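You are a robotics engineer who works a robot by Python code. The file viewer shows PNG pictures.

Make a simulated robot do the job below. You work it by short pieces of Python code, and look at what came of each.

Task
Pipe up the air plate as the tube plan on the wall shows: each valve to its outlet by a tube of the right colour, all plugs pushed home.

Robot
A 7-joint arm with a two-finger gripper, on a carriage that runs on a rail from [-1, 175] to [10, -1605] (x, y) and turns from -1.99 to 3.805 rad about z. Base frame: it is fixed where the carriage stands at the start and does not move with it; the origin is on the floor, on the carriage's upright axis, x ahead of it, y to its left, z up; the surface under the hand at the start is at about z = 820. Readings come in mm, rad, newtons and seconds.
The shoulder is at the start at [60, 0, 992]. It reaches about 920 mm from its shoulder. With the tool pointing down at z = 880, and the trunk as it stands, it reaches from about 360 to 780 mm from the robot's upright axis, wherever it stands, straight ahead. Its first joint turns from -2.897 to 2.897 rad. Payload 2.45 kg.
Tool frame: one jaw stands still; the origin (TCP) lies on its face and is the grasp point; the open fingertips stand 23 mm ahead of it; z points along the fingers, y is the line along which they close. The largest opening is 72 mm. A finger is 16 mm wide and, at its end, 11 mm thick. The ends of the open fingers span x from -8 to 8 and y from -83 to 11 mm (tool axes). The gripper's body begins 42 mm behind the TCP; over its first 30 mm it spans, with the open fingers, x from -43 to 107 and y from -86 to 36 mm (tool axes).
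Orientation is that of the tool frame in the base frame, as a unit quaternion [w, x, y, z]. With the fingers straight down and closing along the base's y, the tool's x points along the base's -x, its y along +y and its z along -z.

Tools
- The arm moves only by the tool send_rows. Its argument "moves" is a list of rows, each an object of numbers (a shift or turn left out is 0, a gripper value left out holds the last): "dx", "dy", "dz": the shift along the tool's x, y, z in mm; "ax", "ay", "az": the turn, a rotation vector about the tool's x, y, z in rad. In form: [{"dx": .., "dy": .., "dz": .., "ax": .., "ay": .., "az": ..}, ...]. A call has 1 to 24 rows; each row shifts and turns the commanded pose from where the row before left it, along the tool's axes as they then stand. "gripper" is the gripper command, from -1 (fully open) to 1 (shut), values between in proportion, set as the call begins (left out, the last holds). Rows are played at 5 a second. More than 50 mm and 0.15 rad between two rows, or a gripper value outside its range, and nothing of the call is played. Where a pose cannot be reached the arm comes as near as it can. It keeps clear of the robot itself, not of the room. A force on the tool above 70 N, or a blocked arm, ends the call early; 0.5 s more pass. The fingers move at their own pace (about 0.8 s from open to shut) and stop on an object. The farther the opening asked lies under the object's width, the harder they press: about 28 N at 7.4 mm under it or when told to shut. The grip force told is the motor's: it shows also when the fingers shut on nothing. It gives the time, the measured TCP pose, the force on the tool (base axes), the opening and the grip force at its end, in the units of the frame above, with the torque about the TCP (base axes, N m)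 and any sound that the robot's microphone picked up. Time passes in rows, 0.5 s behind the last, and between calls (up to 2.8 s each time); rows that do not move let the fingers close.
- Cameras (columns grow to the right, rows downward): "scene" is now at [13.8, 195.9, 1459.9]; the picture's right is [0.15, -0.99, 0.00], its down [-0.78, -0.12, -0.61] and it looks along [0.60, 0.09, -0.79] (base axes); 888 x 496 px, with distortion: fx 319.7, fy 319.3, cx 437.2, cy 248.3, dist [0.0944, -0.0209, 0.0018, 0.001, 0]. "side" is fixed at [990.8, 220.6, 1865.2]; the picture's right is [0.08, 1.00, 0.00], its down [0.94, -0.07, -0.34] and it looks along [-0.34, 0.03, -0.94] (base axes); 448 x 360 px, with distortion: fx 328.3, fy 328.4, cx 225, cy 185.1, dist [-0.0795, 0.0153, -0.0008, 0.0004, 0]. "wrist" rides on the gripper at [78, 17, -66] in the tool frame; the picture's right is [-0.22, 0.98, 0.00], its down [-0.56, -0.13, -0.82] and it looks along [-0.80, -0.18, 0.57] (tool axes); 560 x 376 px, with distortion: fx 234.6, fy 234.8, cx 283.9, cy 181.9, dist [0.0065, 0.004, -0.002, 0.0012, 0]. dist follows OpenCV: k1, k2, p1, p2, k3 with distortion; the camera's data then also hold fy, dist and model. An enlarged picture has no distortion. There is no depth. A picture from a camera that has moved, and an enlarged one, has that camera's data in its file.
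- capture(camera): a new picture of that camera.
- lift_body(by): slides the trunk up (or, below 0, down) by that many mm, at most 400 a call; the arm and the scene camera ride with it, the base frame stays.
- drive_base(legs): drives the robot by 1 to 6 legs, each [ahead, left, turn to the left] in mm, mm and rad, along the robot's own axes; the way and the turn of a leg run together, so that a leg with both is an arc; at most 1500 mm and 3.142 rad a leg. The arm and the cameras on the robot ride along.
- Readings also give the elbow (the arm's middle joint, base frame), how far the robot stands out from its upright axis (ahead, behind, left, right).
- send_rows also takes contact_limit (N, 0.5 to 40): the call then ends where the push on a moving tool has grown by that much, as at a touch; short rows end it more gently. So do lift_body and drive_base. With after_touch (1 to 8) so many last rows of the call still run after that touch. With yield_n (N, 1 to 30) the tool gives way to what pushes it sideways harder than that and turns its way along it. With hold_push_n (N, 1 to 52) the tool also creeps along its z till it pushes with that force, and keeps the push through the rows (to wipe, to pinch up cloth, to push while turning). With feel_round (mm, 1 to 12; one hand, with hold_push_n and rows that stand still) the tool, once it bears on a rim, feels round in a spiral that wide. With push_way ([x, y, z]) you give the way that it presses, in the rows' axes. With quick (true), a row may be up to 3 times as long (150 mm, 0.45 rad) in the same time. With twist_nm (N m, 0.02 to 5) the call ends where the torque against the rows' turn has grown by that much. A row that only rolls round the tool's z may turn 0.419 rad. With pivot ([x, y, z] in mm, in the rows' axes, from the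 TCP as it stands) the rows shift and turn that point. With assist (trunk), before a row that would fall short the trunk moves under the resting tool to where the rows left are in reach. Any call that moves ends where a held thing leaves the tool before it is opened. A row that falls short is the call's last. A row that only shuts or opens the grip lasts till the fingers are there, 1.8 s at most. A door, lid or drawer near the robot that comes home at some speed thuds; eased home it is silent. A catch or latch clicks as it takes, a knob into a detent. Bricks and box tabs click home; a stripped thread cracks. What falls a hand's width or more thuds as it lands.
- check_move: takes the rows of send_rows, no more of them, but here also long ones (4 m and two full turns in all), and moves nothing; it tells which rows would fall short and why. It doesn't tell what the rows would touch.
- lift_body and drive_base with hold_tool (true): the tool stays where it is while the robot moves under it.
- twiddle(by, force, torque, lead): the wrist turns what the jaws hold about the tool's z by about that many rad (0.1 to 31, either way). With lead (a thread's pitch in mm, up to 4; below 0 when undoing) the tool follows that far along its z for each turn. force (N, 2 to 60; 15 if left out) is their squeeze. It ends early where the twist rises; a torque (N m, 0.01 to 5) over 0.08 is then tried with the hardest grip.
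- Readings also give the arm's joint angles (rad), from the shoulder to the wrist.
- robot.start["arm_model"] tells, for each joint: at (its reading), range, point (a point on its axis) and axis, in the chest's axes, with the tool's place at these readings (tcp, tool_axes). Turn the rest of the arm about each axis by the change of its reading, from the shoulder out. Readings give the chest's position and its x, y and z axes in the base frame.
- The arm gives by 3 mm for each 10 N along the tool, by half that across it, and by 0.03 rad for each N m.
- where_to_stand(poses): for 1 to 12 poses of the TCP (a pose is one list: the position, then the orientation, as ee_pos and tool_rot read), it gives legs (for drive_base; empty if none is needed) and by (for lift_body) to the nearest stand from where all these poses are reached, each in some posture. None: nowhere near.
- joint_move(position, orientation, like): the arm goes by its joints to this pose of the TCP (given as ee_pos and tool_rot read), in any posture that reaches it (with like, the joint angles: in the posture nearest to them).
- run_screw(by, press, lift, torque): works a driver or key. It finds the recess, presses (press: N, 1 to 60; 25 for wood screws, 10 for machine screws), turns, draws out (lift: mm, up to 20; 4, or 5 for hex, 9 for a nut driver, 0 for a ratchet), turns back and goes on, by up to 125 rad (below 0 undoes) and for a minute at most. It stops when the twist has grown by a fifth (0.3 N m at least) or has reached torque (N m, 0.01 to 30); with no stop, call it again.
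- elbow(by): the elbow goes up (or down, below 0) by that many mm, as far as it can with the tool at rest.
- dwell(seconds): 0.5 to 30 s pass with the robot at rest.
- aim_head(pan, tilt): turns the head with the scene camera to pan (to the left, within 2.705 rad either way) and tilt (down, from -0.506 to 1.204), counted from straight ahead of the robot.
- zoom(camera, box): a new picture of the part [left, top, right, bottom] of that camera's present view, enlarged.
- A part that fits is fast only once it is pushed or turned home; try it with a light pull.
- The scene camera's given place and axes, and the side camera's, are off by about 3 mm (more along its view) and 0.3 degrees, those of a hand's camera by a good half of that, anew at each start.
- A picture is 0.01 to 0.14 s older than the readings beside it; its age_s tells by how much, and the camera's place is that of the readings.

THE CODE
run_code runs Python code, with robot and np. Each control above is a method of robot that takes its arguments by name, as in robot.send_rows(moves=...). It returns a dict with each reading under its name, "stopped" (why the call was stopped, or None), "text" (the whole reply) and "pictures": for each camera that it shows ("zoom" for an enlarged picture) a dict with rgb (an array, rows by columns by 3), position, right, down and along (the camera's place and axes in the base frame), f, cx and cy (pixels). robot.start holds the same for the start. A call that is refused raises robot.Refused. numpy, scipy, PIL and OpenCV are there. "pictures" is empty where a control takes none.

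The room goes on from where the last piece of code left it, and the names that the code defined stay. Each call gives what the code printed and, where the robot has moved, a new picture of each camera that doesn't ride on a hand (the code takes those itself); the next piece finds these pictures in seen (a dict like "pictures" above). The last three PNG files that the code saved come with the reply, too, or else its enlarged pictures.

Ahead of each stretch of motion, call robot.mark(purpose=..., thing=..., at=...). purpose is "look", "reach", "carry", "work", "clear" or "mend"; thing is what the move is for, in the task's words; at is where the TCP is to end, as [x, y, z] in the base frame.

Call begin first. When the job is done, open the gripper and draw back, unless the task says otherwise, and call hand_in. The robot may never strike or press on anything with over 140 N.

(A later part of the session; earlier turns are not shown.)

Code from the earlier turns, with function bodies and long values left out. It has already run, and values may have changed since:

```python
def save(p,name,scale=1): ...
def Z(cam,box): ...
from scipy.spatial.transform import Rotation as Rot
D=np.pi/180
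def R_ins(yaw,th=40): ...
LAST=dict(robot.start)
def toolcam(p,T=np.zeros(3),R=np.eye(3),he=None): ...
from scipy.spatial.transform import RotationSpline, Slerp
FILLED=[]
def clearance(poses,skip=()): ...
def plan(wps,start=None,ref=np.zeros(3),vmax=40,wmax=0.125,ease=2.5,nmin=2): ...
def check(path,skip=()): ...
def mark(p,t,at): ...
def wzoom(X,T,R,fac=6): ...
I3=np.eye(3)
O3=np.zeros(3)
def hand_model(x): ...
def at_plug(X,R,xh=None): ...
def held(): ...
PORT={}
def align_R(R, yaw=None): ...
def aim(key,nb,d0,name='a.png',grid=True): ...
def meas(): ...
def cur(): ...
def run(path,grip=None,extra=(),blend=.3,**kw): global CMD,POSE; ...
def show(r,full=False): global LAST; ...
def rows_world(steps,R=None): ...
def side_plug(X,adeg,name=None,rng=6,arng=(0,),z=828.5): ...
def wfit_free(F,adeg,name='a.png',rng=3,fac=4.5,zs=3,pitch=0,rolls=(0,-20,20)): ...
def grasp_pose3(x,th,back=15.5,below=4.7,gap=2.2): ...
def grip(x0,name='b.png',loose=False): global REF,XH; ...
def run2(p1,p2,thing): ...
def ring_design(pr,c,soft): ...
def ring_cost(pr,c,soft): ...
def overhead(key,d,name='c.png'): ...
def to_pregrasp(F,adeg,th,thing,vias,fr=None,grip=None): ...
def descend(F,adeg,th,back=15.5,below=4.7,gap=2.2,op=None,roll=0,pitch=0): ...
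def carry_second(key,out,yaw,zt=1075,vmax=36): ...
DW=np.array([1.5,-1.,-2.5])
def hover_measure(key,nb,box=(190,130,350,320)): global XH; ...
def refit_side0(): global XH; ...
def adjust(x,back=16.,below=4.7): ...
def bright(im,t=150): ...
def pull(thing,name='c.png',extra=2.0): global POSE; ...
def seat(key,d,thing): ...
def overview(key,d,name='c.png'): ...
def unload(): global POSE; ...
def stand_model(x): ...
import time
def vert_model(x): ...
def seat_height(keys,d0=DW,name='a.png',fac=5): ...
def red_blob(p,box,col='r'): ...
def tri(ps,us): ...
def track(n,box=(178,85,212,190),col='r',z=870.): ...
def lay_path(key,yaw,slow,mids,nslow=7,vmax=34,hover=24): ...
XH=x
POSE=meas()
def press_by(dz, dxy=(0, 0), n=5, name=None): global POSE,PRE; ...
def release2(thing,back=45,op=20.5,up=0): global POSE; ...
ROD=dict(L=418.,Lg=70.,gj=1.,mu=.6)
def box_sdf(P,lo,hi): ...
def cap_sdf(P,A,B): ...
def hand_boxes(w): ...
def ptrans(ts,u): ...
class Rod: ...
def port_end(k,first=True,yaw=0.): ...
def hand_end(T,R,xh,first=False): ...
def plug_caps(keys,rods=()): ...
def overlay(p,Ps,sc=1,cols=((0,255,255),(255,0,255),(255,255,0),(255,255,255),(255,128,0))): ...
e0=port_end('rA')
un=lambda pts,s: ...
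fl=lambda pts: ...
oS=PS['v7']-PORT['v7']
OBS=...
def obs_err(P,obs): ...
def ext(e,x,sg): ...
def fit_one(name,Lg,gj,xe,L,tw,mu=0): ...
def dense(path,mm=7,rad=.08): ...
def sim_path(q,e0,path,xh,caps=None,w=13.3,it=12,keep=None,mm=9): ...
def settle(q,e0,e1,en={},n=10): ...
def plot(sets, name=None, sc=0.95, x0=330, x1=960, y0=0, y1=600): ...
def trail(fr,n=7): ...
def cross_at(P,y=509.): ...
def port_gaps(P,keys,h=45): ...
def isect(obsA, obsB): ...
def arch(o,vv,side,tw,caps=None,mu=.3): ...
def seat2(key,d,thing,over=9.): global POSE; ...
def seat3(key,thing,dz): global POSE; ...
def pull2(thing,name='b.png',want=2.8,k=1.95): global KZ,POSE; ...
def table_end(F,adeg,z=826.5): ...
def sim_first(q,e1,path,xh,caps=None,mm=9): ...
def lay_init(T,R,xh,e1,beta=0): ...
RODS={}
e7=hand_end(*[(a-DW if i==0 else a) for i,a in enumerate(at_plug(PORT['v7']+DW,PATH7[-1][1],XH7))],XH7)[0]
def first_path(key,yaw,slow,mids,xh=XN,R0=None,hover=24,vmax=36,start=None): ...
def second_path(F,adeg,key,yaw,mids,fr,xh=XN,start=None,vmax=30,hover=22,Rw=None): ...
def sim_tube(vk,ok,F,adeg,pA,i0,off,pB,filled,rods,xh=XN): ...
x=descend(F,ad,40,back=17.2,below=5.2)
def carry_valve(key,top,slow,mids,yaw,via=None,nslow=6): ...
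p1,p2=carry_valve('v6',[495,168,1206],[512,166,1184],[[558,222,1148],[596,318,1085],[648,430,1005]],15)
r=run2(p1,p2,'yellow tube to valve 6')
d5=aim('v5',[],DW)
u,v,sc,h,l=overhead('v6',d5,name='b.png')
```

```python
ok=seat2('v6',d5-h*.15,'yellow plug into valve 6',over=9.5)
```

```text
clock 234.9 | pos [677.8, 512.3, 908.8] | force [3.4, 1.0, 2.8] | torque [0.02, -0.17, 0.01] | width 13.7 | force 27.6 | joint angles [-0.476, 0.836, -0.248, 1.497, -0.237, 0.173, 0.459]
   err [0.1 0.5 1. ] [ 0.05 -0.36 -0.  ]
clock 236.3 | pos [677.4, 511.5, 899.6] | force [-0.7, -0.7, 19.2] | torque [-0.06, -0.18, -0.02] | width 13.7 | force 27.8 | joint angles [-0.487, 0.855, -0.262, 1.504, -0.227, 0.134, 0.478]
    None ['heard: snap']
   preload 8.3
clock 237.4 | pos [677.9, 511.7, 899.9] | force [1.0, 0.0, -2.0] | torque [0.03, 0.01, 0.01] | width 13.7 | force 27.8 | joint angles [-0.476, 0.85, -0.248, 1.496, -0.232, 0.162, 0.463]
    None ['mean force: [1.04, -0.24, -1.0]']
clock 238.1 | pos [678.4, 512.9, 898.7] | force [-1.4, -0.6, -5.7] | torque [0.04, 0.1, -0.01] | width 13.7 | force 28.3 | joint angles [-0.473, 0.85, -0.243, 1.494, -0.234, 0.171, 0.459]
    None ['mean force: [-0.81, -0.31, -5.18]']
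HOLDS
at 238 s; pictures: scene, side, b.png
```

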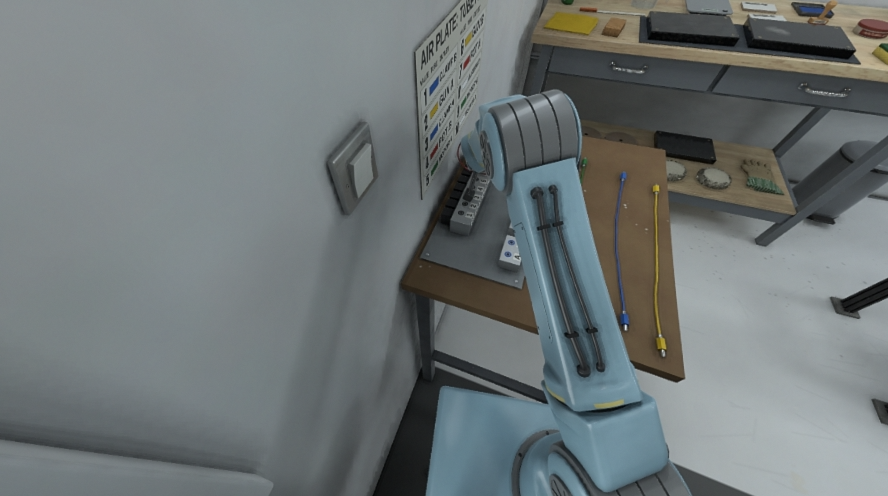

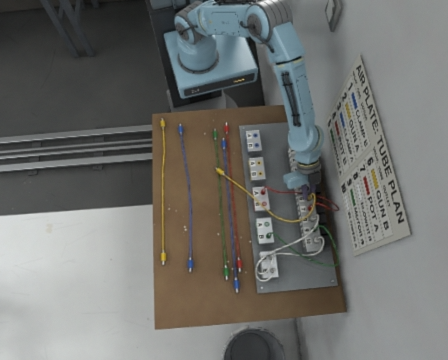

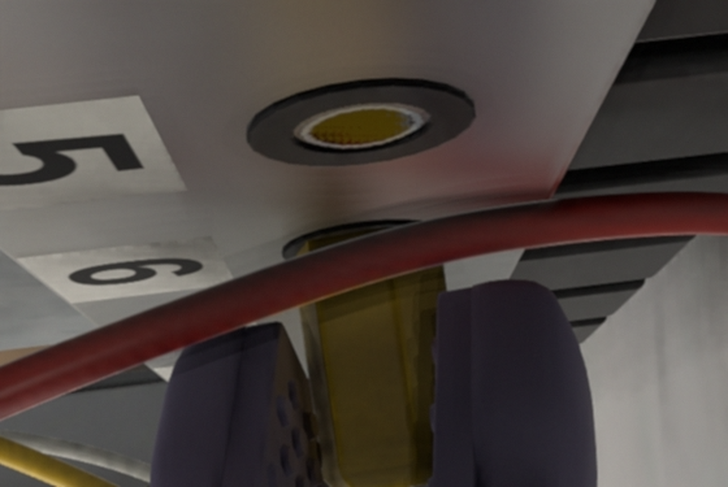

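```python
def unload2():
    global LAST
    f=LAST['mean force'][2];dz=(f-.3)/2.3
    r=robot.send_rows(moves=rows_world([[0,0,dz]]));show(r)
def pull2(thing,name='b.png',want=3.0,k=1.95):
    global POSE,KZ
    T,R=cur();f=LAST['wrist_force'][2];up=(f+want)/k
    mark('work','light pull on '+thing,T);n=3 if up>4 else 1
    r=robot.send_rows(moves=rows_world([[0,0,up/n]]*n)+[{},{},{}]);show(r);f2=r['mean force'][2]
    if f2>-1.0 and 'pop' not in r['text'] and abs(meas()[0][2]-T[2])<2.5:
        r=robot.send_rows(moves=rows_world([[0,0,(f2+2.3)/2.5]])+[{},{}]);show(r)
    POSE=(meas()[0],R);KZ=2.2
    if name: save(wzoom(hand_model(XH)[0],O3,I3,4),name,1.3)
    return r
unload2();POSE=(POSE[0]+[0,0,.9],POSE[1])
r=release2('yellow plug in valve 6')
T,R=cur();save(bright(wzoom(PORT['v6']+DW+[0,0,10],T,R,4)['rgb'])[::-1,::-1].copy(),'a.png',1.3)
Fl,al=side_plug([557,224],232,'b.png',rng=9,arng=(-12,-6,0,6,12),z=831)
PY=Z('side',[205,145,335,255]);save(PY,'c.png',2.2)
```

```text
clock 238.6 | pos [678.4, 512.9, 898.6] | force [-1.4, -0.1, -2.6] | torque [-0.02, 0.1, -0.02] | width 13.7 | force 27.9 | joint angles [-0.473, 0.85, -0.243, 1.494, -0.234, 0.168, 0.461]
clock 240.1 | pos [649.3, 506.9, 932.6] | force [-0.6, 0.7, 0.1] | torque [0.02, 0.01, 0.04] | width 20.3 | force 0.0 | joint angles [-0.517, 0.749, -0.271, 1.6, -0.234, 0.164, 0.464]
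   err [-0.2 -1.  -1.2] [-0.13  0.35  0.21]
  side plug [554.7 228.  831. ] 224.2 (0.408, 110)
at 240 s; pictures: scene, side, a.png, b.png, c.png
```

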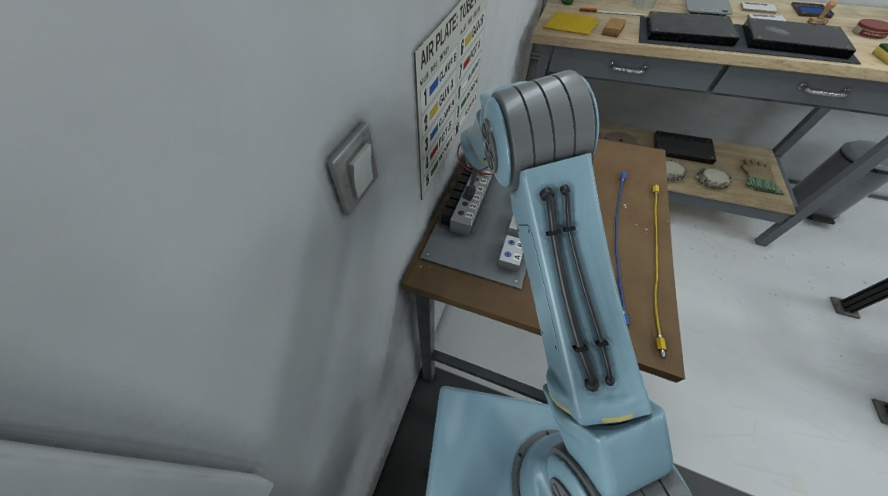

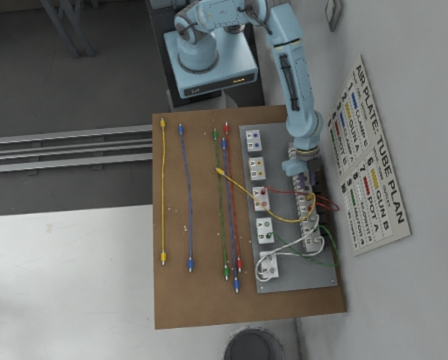

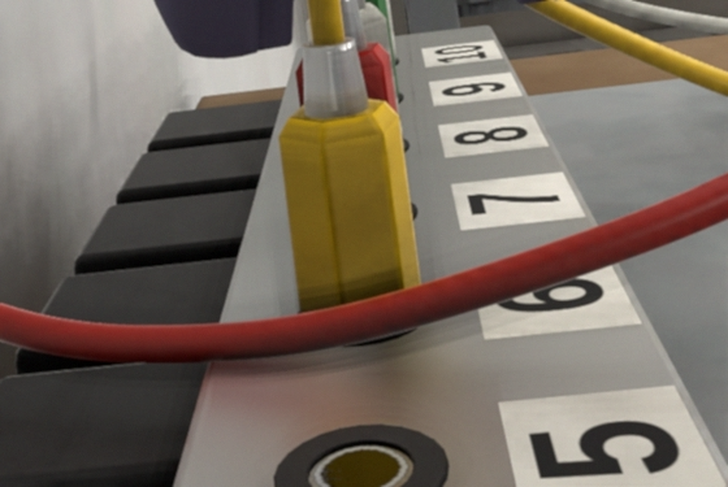

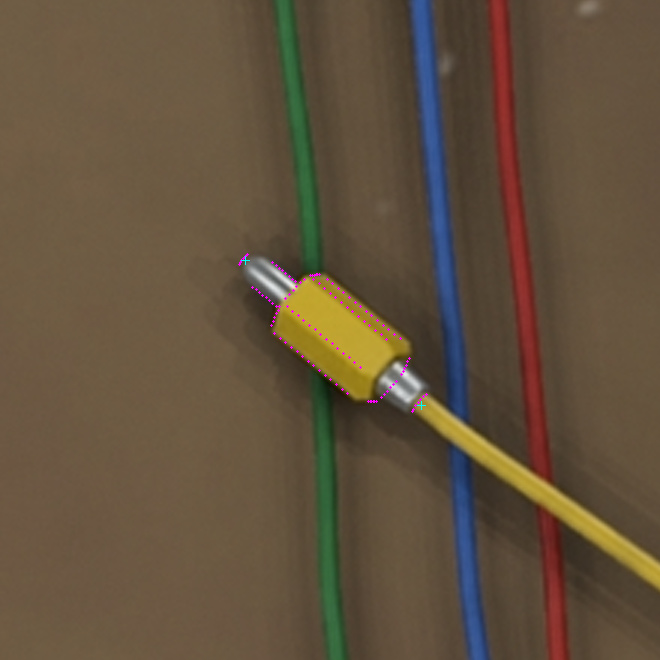

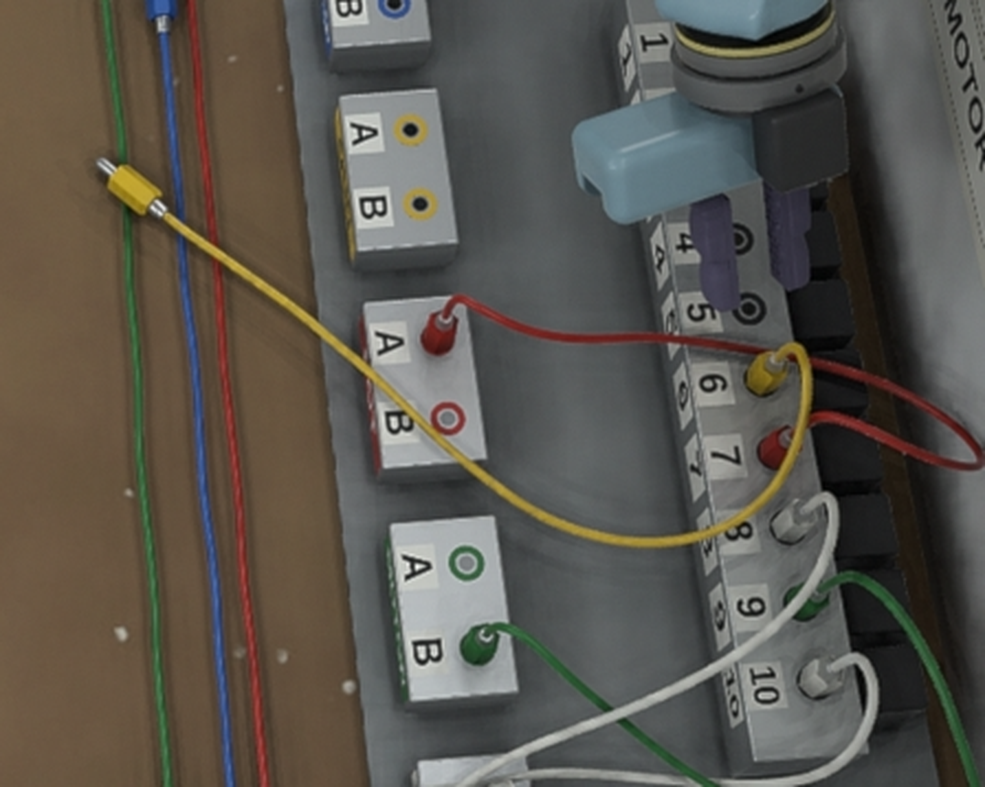

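```python
T,R=cur();PW2=toolcam(robot.capture(camera='wrist')['pictures']['wrist'],T,R)
OBS['yel']=[(PY,un([(165,212),(215,255),(300,318),(365,368),(420,425),(480,478),(550,520),(620,540),(690,539),(745,515),(785,470),(805,410),(806,365),(795,347),(782,355)],2.2),oS)]
ev=port_end('v6',True,0);ely=table_end([555.5,228],227,z=830);ely=(ely[0]+[0,0,2],ely[1],ely[2])
yini=[ev[0],ev[0]+[10,0,35],[740,510,940],[780,470,905],[745,395,875],[680,340,859],[620,290,842],ely[0]]
rs=[]
for gj in (1,4,15):
    for tw in (-60,-20,0,20,60):
        q=settle(Rod(yini,tw*D,gj=gj,mu=0.),ev,ely,dict(caps=plug_caps(FILLED)),n=10);e_=np.sqrt((obs_err(q.P,OBS['yel'])**2).mean());rs.append((e_,gj,tw,q));print(gj,tw,round(q.tw/D),round(e_,1))
rs.sort(key=lambda a:a[0])
save(overlay(PY,[r_[3].P+oS for r_ in rs[:3]],2.2),'a.png');save(overlay(PW2,[r_[3].P+DW for r_ in rs[:3]],2)[::-1,::-1].copy(),'b.png')
Tg,Rg=grasp_pose3(np.r_[555.5,228,830,227*D,0,0],40,16,5.4,2)
print(clearance([(Tg,Rg)]),robot.where_to_stand(poses=[[*map(float,Tg),*map(float,np.roll(Rot.from_matrix(Rg).as_quat(),1))]])['text'])
```

```text
1 -60 -102 13.7
1 -20 -68 16.4
1 0 -51 19.0
1 20 -32 19.5
1 60 5 20.9
4 -60 -71 8.8
4 -20 -46 9.7
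4 0 -34 11.1
4 20 -25 15.3
4 60 4 21.5
15 -60 -27 16.0
15 -20 -22 9.3
15 0 -17 8.9
15 20 -10 10.4
15 60 2 23.9
{'fing': (4.6, 'table'), 'fing_p': (99.9, 'rA'), 'body': (10.4, 'yblk'), 'body_p': (10.5, 'rA'), 'cam': (102.6, 'yblk'), 'cam_p': (134.8, 'rA')} legs: []
by: 0.0
at 240 s; pictures: scene, side, a.png, b.png
```

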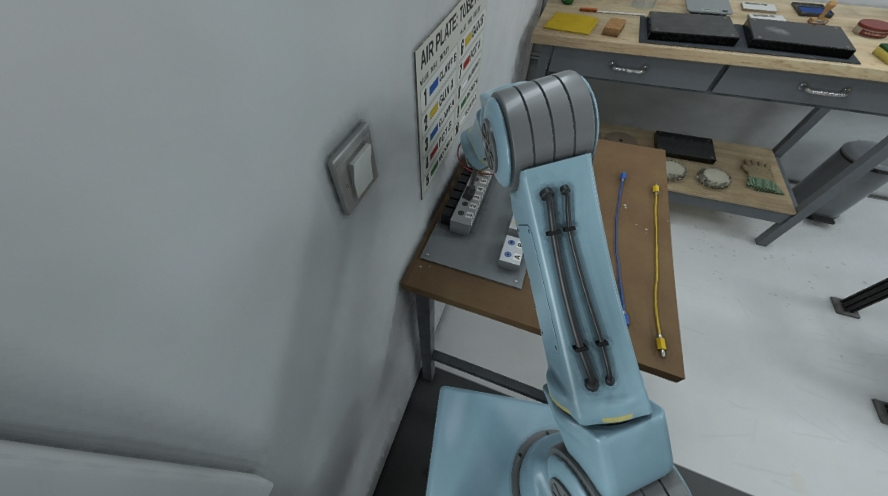

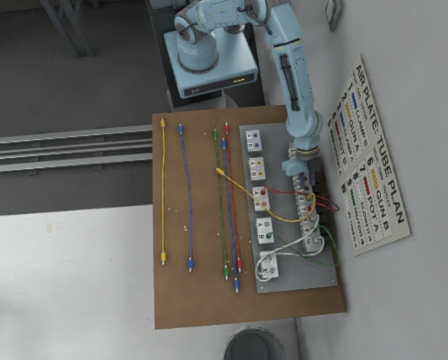

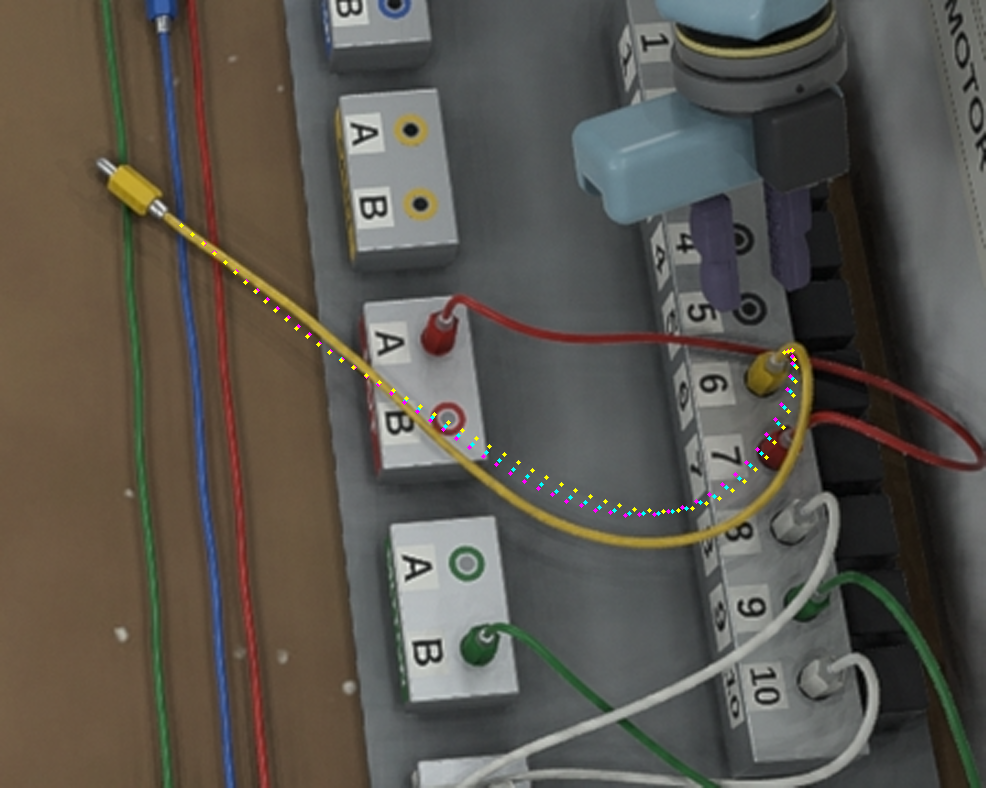

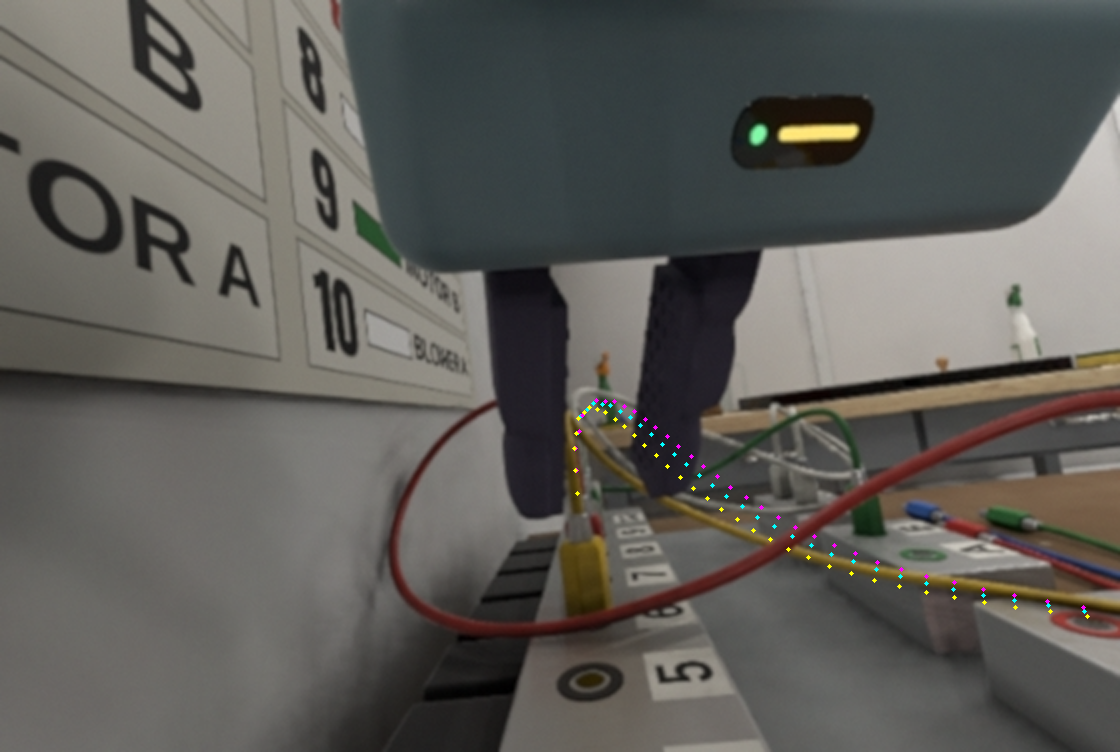

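```python
Fl=np.array([555.5,228,830.]);al=228.
r=to_pregrasp(Fl,al,46,'loose plug of the yellow tube',[[600,445,995],[585,305,945]],fr=[.2,.8])
if not r['stopped']:
    xl=wfit_free(Fl,al,zs=3,rng=4,rolls=(0,-15,15,30))
```

```text
rows 16 clear {'fing': (31.3, 'table'), 'fing_p': (20.6, 'v6'), 'body': (23.0, 'yblk'), 'body_p': (34.4, 'rA'), 'cam': (44.4, 'manif'), 'cam_p': (140.8, 'v6')} | every row is in reach
clock 243.5 | pos [574.4, 264.8, 873.6] | force [0.8, 0.6, 0.4] | torque [-0.03, 0.0, 0.01] | width 20.3 | force 0.1 | joint angles [-0.126, 0.976, -0.094, 1.314, -0.904, 1.852, -1.049]
   err [-2.1 -0.4  0.2] [-0.11  0.32 -0.03]
  wrist plug [557.2 229.  827.9] [222.   -6.   -4.8] (0.035, 92)
  wrist plug [557.2 228.6 826.9] [221.8  -5.5  -4.5] (0.038, 95)
  wrist plug [557.2 229.  827.9] [222.   -6.   -4.9] (0.031, 92)
  wrist plug [557.2 228.6 826.7] [221.7  -5.5  -4.4] (0.038, 93)
at 244 s; pictures: scene, side, a.png
```

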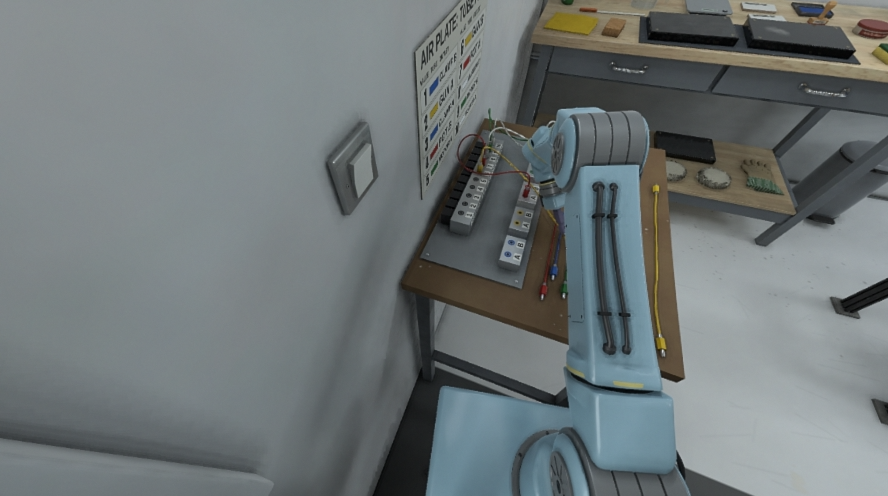

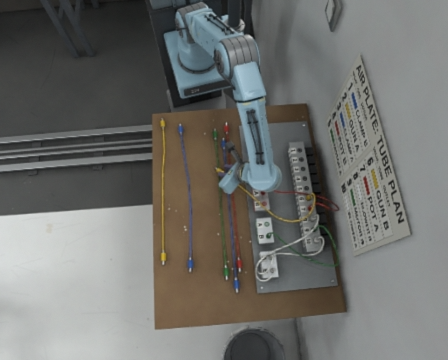

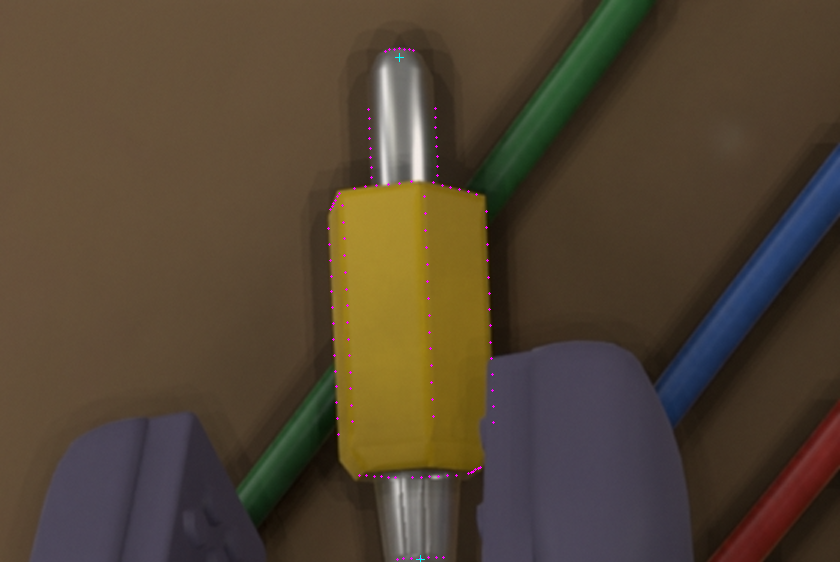

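```python
F=np.array([557.2,229.3,829.2])
x=descend(F,222,42,back=16.3,below=5.0,gap=2.0,roll=-5,pitch=-6)
```

```text
clock 245.3 | pos [570.2, 255.1, 846.8] | force [-0.5, -0.7, 0.0] | torque [0.0, 0.01, -0.04] | width 20.3 | force 0.1 | joint angles [-0.084, 0.995, -0.079, 1.346, -0.812, 1.761, -0.934]
   err [-0.1  1.2 -1.6] [ 0.13 -0.15  0.03]
  between back 17.33 below 6.57 y -9.60 th 41.71 side -1.49 roll -11.7 (0.049, 94)
at 245 s; pictures: scene, side, a.png
```

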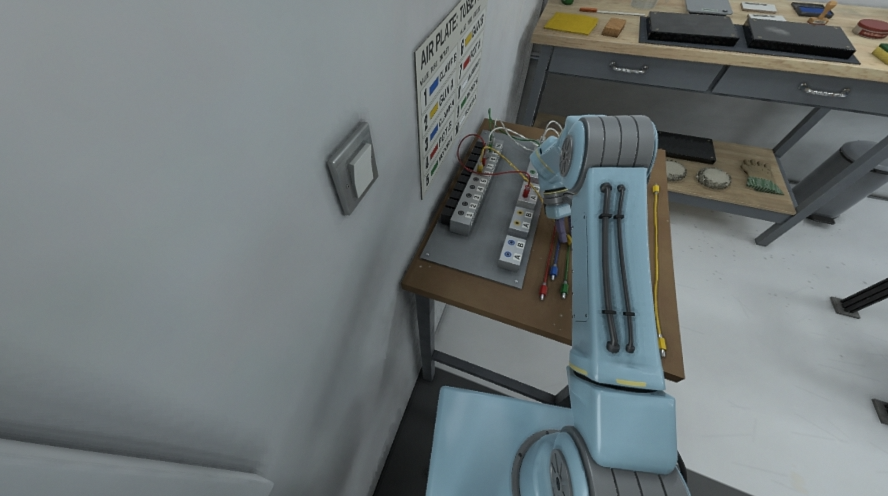

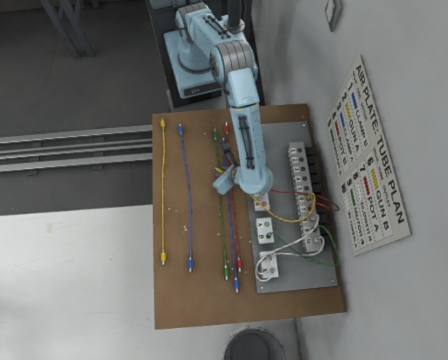

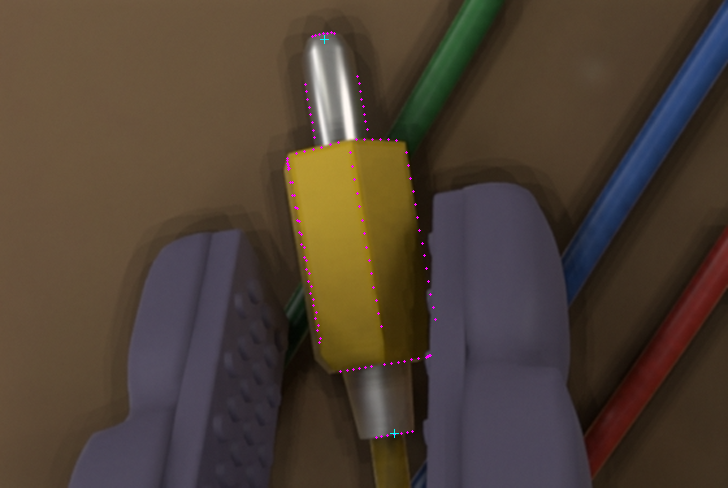

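```python
x[5]=-12*D;grip(x,loose=True)
```

```text
clock 245.8 | pos [570.2, 255.1, 846.8] | force [0.2, 0.4, 0.5] | torque [0.0, 0.0, -0.03] | width 13.3 | force 27.8 | joint angles [-0.084, 0.995, -0.079, 1.346, -0.812, 1.761, -0.934]
    None ['mean force: [-0.05, -0.11, -0.13]']
  gripped back 17.21 below 7.10 y -7.12 th 41.46 side 0.45 roll -4.8 (0.028, 79)
  gripped back 17.41 below 6.71 y -6.98 th 41.92 side -0.12 roll 15.8 (0.042, 54)
  gripped back 17.48 below 6.60 y -6.87 th 42.12 side -0.33 roll 26.6 (0.06, 54)
  gripped back 17.20 below 7.14 y -7.13 th 41.46 side 0.46 roll -4.7 (0.025, 77)
at 246 s; pictures: scene, side, b.png
```

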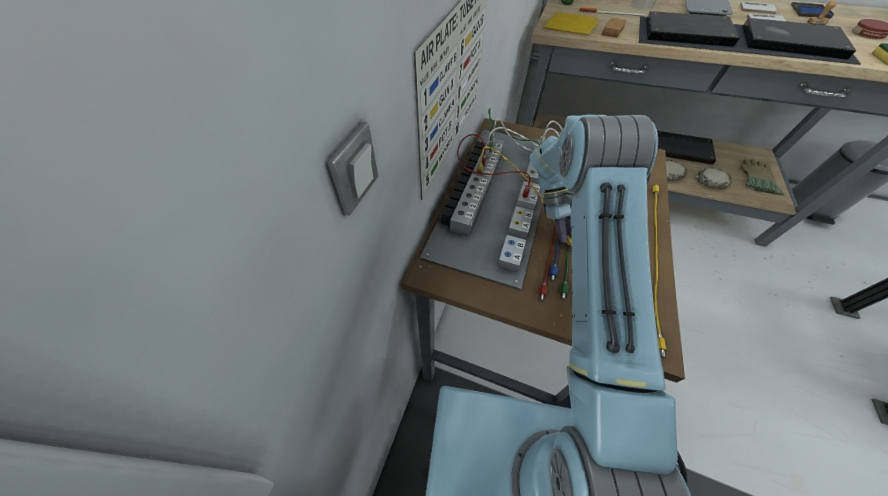

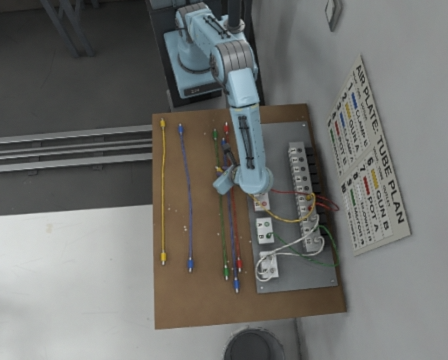

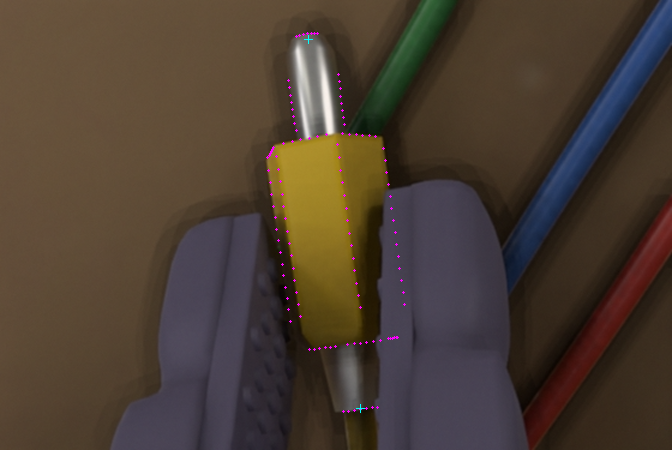

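```python
ROD.update(L=412.,Lg=70.)
RODS['v7']=settle(Rod([e0[0],e0[0]+[0,10,30],[670,410,918],[676,460,890],[680,510,877],[692,555,876],[715,588,905],[725,570,945],[727,530,945],e7[0]+[0,2,20],e7[0]],0.,gj=6,mu=1.5),e0,e7,{},n=4)
print(cross_at(RODS['v7'].P))
T,R=cur();eh,hc=hand_end(T-DW,R,XH);caps=plug_caps(FILLED,list(RODS.values()))
var=[settle(Rod(yini[:-1]+[eh[0]],tw*D,gj=gj,mu=.5),ev,eh,dict(caps=caps),n=6) for gj,tw in ((1,-120),(4,-70),(12,-15))]
print([round(np.sqrt((obs_err(q.P,OBS['yel'])**2).mean()),1) for q in var])
def try_second(var,ev,key,cands,caps,free,x0=430):
    ims=[]
    for p in cands:
        sets=[(r_.P,'gray',2) for r_ in RODS.values()];info=[]
        for q,c in zip(var,('red','green','blue')):
            q2=q.copy();f2=sim_path(q2,ev,p+[at_plug(PORT[key]+DW,p[-1][1])],XH,caps)
            eo=hand_end(f2[-1][1],f2[-1][2],XH)[0];settle(q2,ev,eo,dict(caps=caps));sets.append((q2.P,c,2));info.append((round(q2.tw/D),port_gaps(q2.P,free,45)))
        print(info,flush=True);ims.append(plot(sets+[(np.array([f[0][-1] for f in f2]),'black',1)],sc=1.1,x0=x0,x1=x0+450,y0=220))
    save(np.hstack(ims),'a.png')
def sp(key,yaw,mids,fr,vmax=30):
    T,R=cur();a=held()[1];return second_path(None,np.arctan2(a[1],a[0])/D,key,yaw,mids,fr,xh=XH,start=(T,R),Rw=align_R(R_ins(yaw,XH[3]/D)),vmax=vmax)
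cands=[sp('yB',50,[[575,290,945],[590,362,945]],[.65,.98]),sp('yB',80,[[575,290,945],[590,362,945]],[.65,.98]),sp('yB',80,[[575,300,975],[590,385,985]],[.65,.98])]
t0=time.time();try_second(var,ev,'yB',cands,caps,[k for k in PORT if k not in FILLED+['yB']]);print(time.time()-t0)
```

```text
[(672, 880)]
[np.float64(6.8), np.float64(6.8), np.float64(5.8)]
[(-98, {}), (-10, {}), (-3, {})]
[(-29, {}), (8, {}), (-4, {})]
[(-29, {}), (8, {}), (35, {})]
48.13441443443298
at 246 s; pictures: a.png
```

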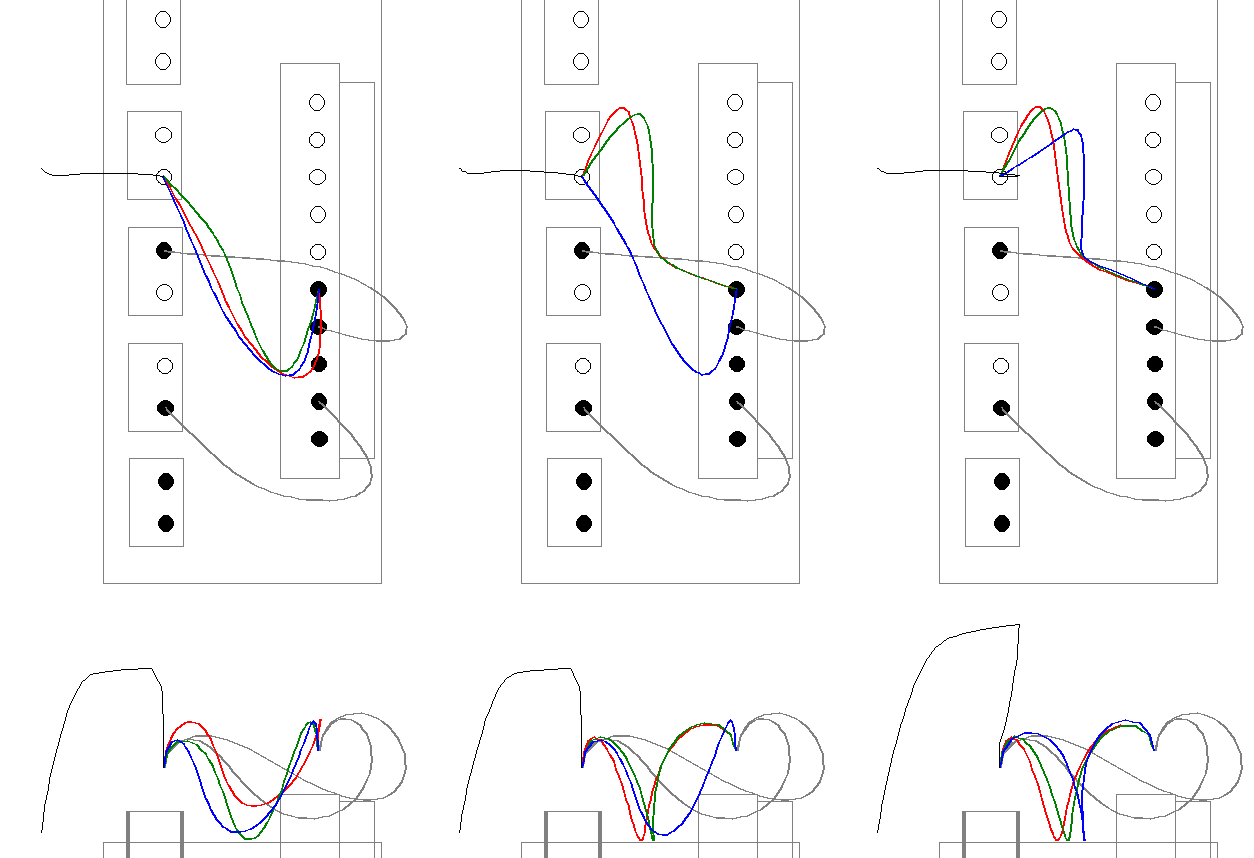

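```python
path=sp('yB',48,[[574,295,960],[592,372,972]],[.65,.98],vmax=28);path.append(path[-1]);check(path);print(clearance([at_plug(PORT['yB']+DW,path[-1][1])]))
mark('carry','yellow tube to GUN B',path[-1][0]);r=run(path)
if not r['stopped']:
    d,u,v,sc,h,l=hover_measure('yB',[],box=(190,120,350,280))
```

```text
rows 19 clear {'fing': (5.6, 'table'), 'fing_p': (39.0, 'rA'), 'body': (23.2, 'yblk'), 'body_p': (32.3, 'rA'), 'cam': (43.1, 'bblk'), 'cam_p': (146.5, 'rA')} | every row is in reach
{'fing': (3.8, 'yblk'), 'fing_p': (36.7, 'rA'), 'body': (45.8, 'yblk'), 'body_p': (74.5, 'rA'), 'cam': (28.2, 'bblk'), 'cam_p': (165.3, 'rA')}
clock 249.8 | pos [578.3, 363.4, 904.0] | force [0.4, -0.2, -0.3] | torque [0.01, 0.02, -0.01] | width 12.7 | force 27.6 | joint angles [0.553, 0.724, 0.745, 2.046, 0.351, -0.082, -1.04]
   err [ 0.8  1.1 -1.7] [-0.33  0.13 -0.18]
  now back 17.36 below 6.89 y -7.10 th 42.33 side 0.66 roll -13.8 (0.055, 67)
  d [ 1.18  0.71 -1.39] (0.685, [0.89]) F-port [ 0.48 -1.57 20.28] axis [-0.009 -0.01  -1.   ]
  overhead: along -0.28 lateral -0.97 (shift 0.55 0.45) score 40
at 250 s; pictures: scene, side, a.png, c.png, b.png
```

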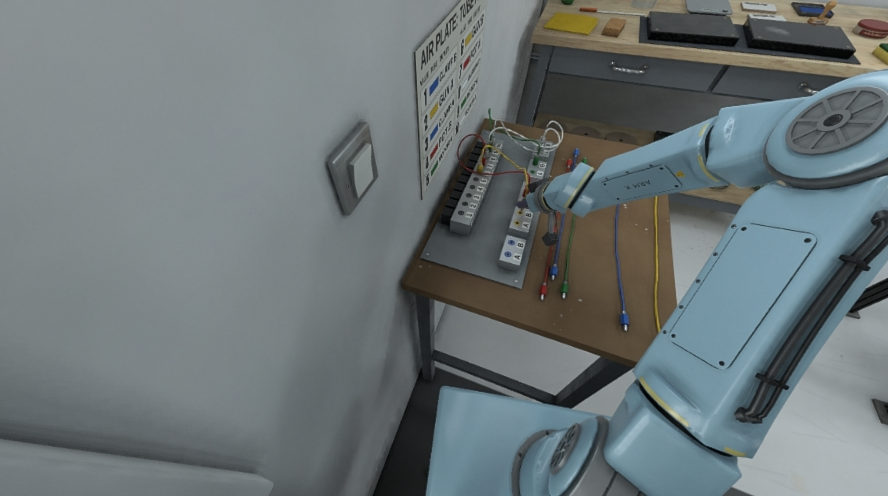

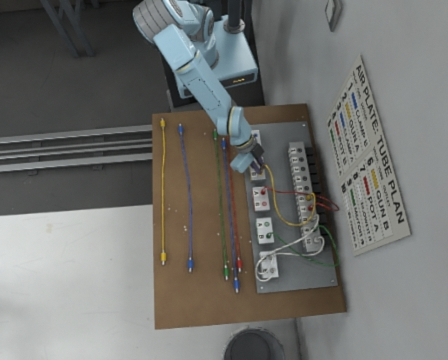

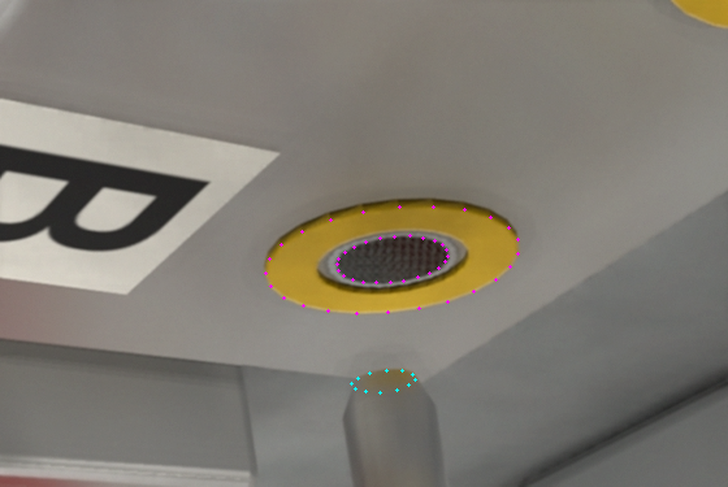

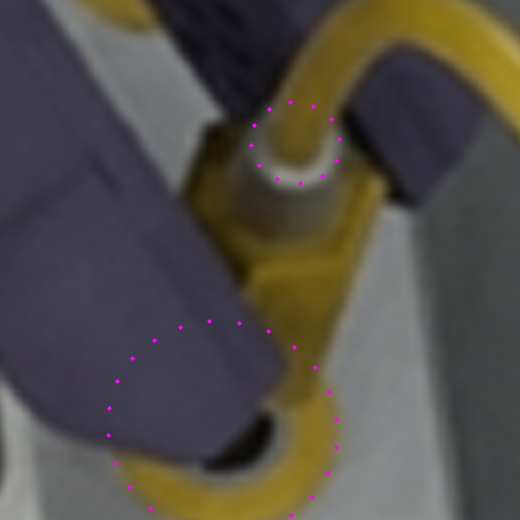

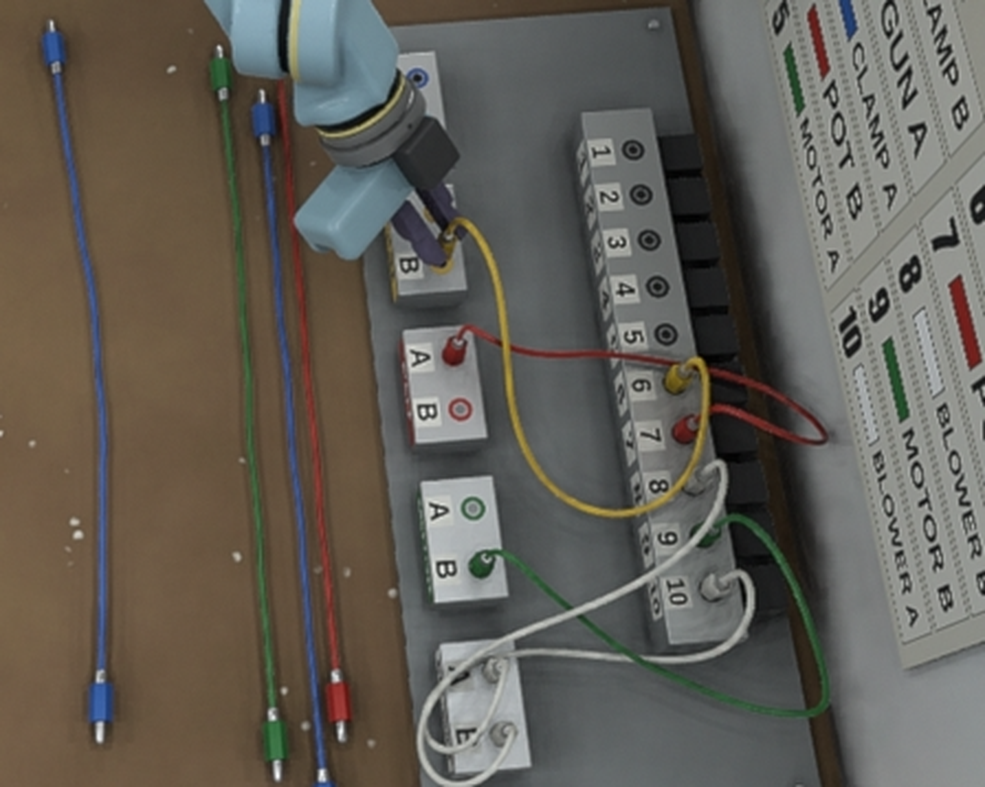

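```python
ok=seat2('yB',d-h*u*.6,'yellow plug into GUN B',over=8.)
```

```text
clock 251.1 | pos [576.9, 365.2, 893.6] | force [0.5, 1.7, 2.4] | torque [0.1, -0.01, 0.02] | width 12.7 | force 28.0 | joint angles [0.555, 0.756, 0.752, 2.049, 0.344, -0.115, -1.037]
   err [-0.1  1.2  0.7] [0.24 0.06 0.35]
clock 252.6 | pos [576.4, 364.1, 884.1] | force [-0.9, 1.8, 20.1] | torque [0.23, -0.21, 0.02] | width 12.7 | force 28.2 | joint angles [0.569, 0.792, 0.77, 2.061, 0.335, -0.175, -1.026]
    None ['heard: snap']
   preload 6.5
clock 253.8 | pos [578.0, 365.6, 886.6] | force [-1.0, -1.0, -6.9] | torque [-0.07, 0.12, 0.0] | width 12.7 | force 28.2 | joint angles [0.552, 0.771, 0.749, 2.053, 0.337, -0.134, -1.028]
    None ['mean force: [-1.01, -0.27, -7.22]']
HOLDS
at 254 s; pictures: scene, side, b.png
```

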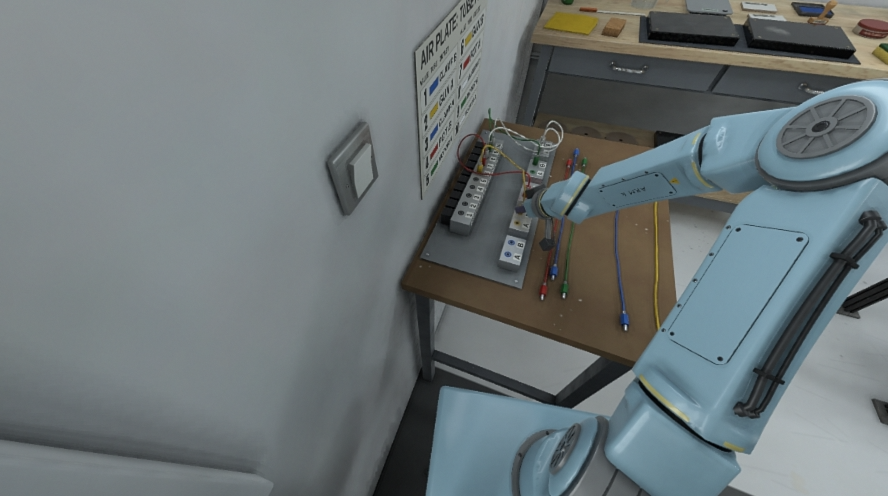

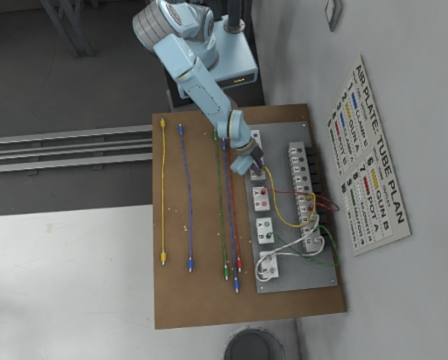

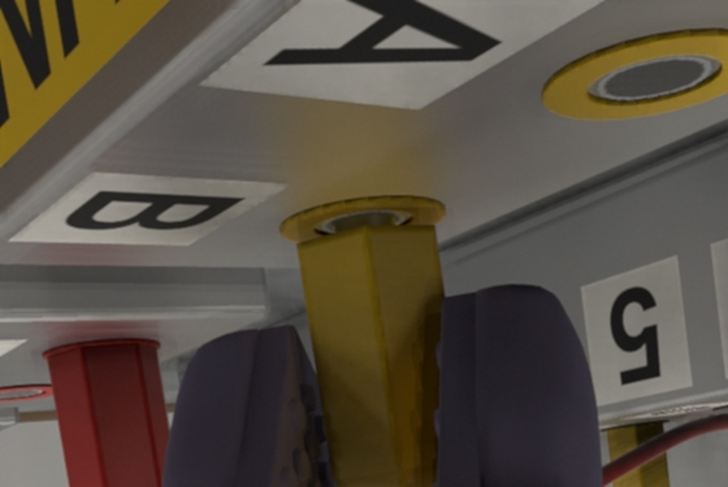

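```python
mark('work','press yellow plug home in GUN B',[577,365,884])
r=press_by(10.8,n=3)
def ease(want=1.,k=2.6):
    global POSE
    f=LAST['wrist_force'][2];up=(f-want)/k
    r=robot.send_rows(moves=rows_world([[0,0,up/2]]*2)+[{},{}]);show(r);POSE=(meas()[0],POSE[1]);return r
r=ease()
save(wzoom(hand_model(XH)[0],O3,I3,4),'b.png',1.3)
```

```text
clock 254.8 | pos [577.6, 363.3, 884.9] | force [-1.2, -0.8, 14.4] | torque [0.14, -0.11, -0.01] | width 12.7 | force 27.6 | joint angles [0.564, 0.787, 0.763, 2.059, 0.332, -0.168, -1.023]
   preload 9.1
clock 255.7 | pos [577.9, 363.2, 885.0] | force [-1.5, 1.5, 0.4] | torque [0.1, 0.02, 0.04] | width 12.7 | force 27.9 | joint angles [0.564, 0.784, 0.761, 2.056, 0.328, -0.148, -1.025]
    None ['mean force: [-1.17, 2.25, 0.6]']
at 256 s; pictures: scene, side, b.png
```

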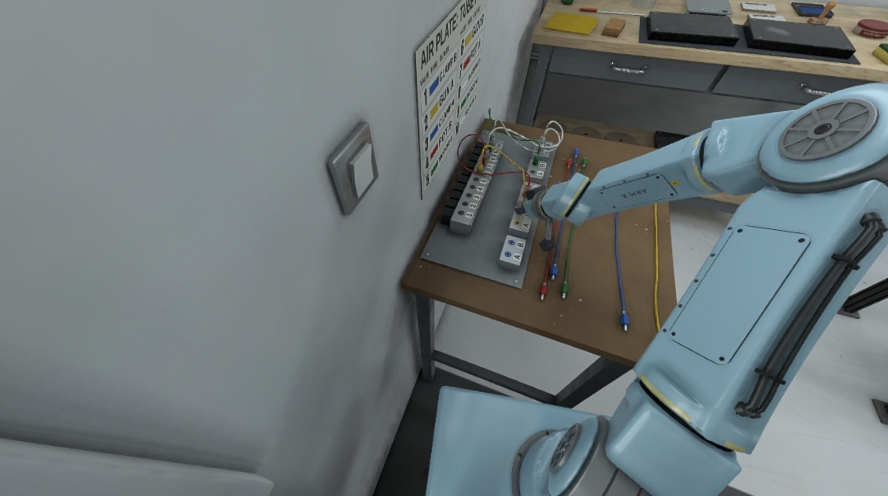

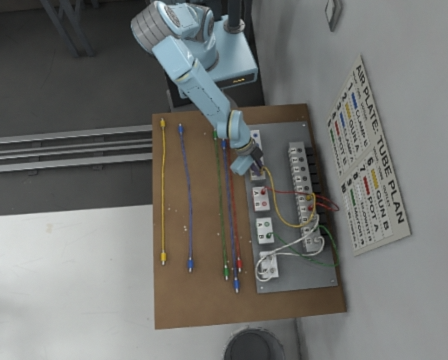

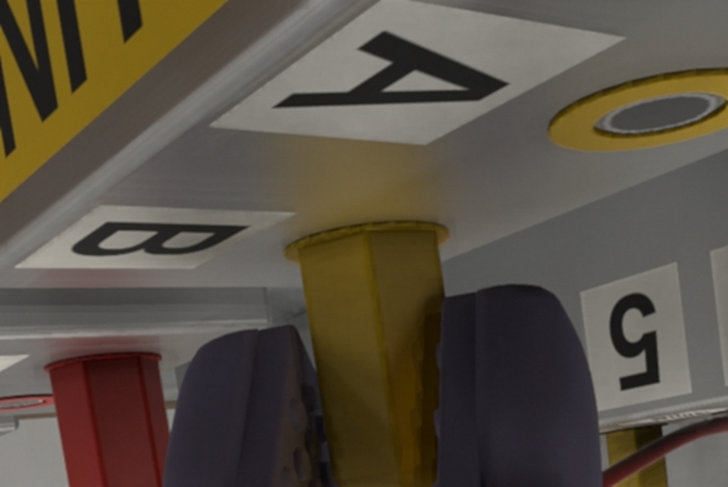

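```python
T,R=cur();im1=bright(wzoom(PORT['v6']+DW+[0,0,12],T,R,6)['rgb'])[::-1,::-1]
r=release2('yellow plug in GUN B')
T,R=cur();im2=bright(wzoom(PORT['yB']+DW+[0,0,12],T,R,5)['rgb'])[::-1,::-1];im3=bright(wzoom(PORT['v6']+DW+[17,0,12],T,R,6)['rgb'])[::-1,::-1]
save(np.hstack([im1,im2,im3]),'a.png')
F3,a3=side_plug([408,228],180,'b.png',arng=(-6,0,6))
```

```text
clock 257.4 | pos [557.0, 341.7, 917.6] | force [-0.6, 0.6, -0.6] | torque [0.01, 0.04, -0.01] | width 20.7 | force 0.1 | joint angles [0.667, 0.693, 0.829, 2.129, 0.305, -0.101, -1.014]
   err [ 0.8 -1.1 -1.2] [ 0.27 -0.4  -0.22]
  side plug [407.9 227.9 828.5] 181.7 (0.135, 106)
at 257 s; pictures: scene, side, a.png, b.png
```

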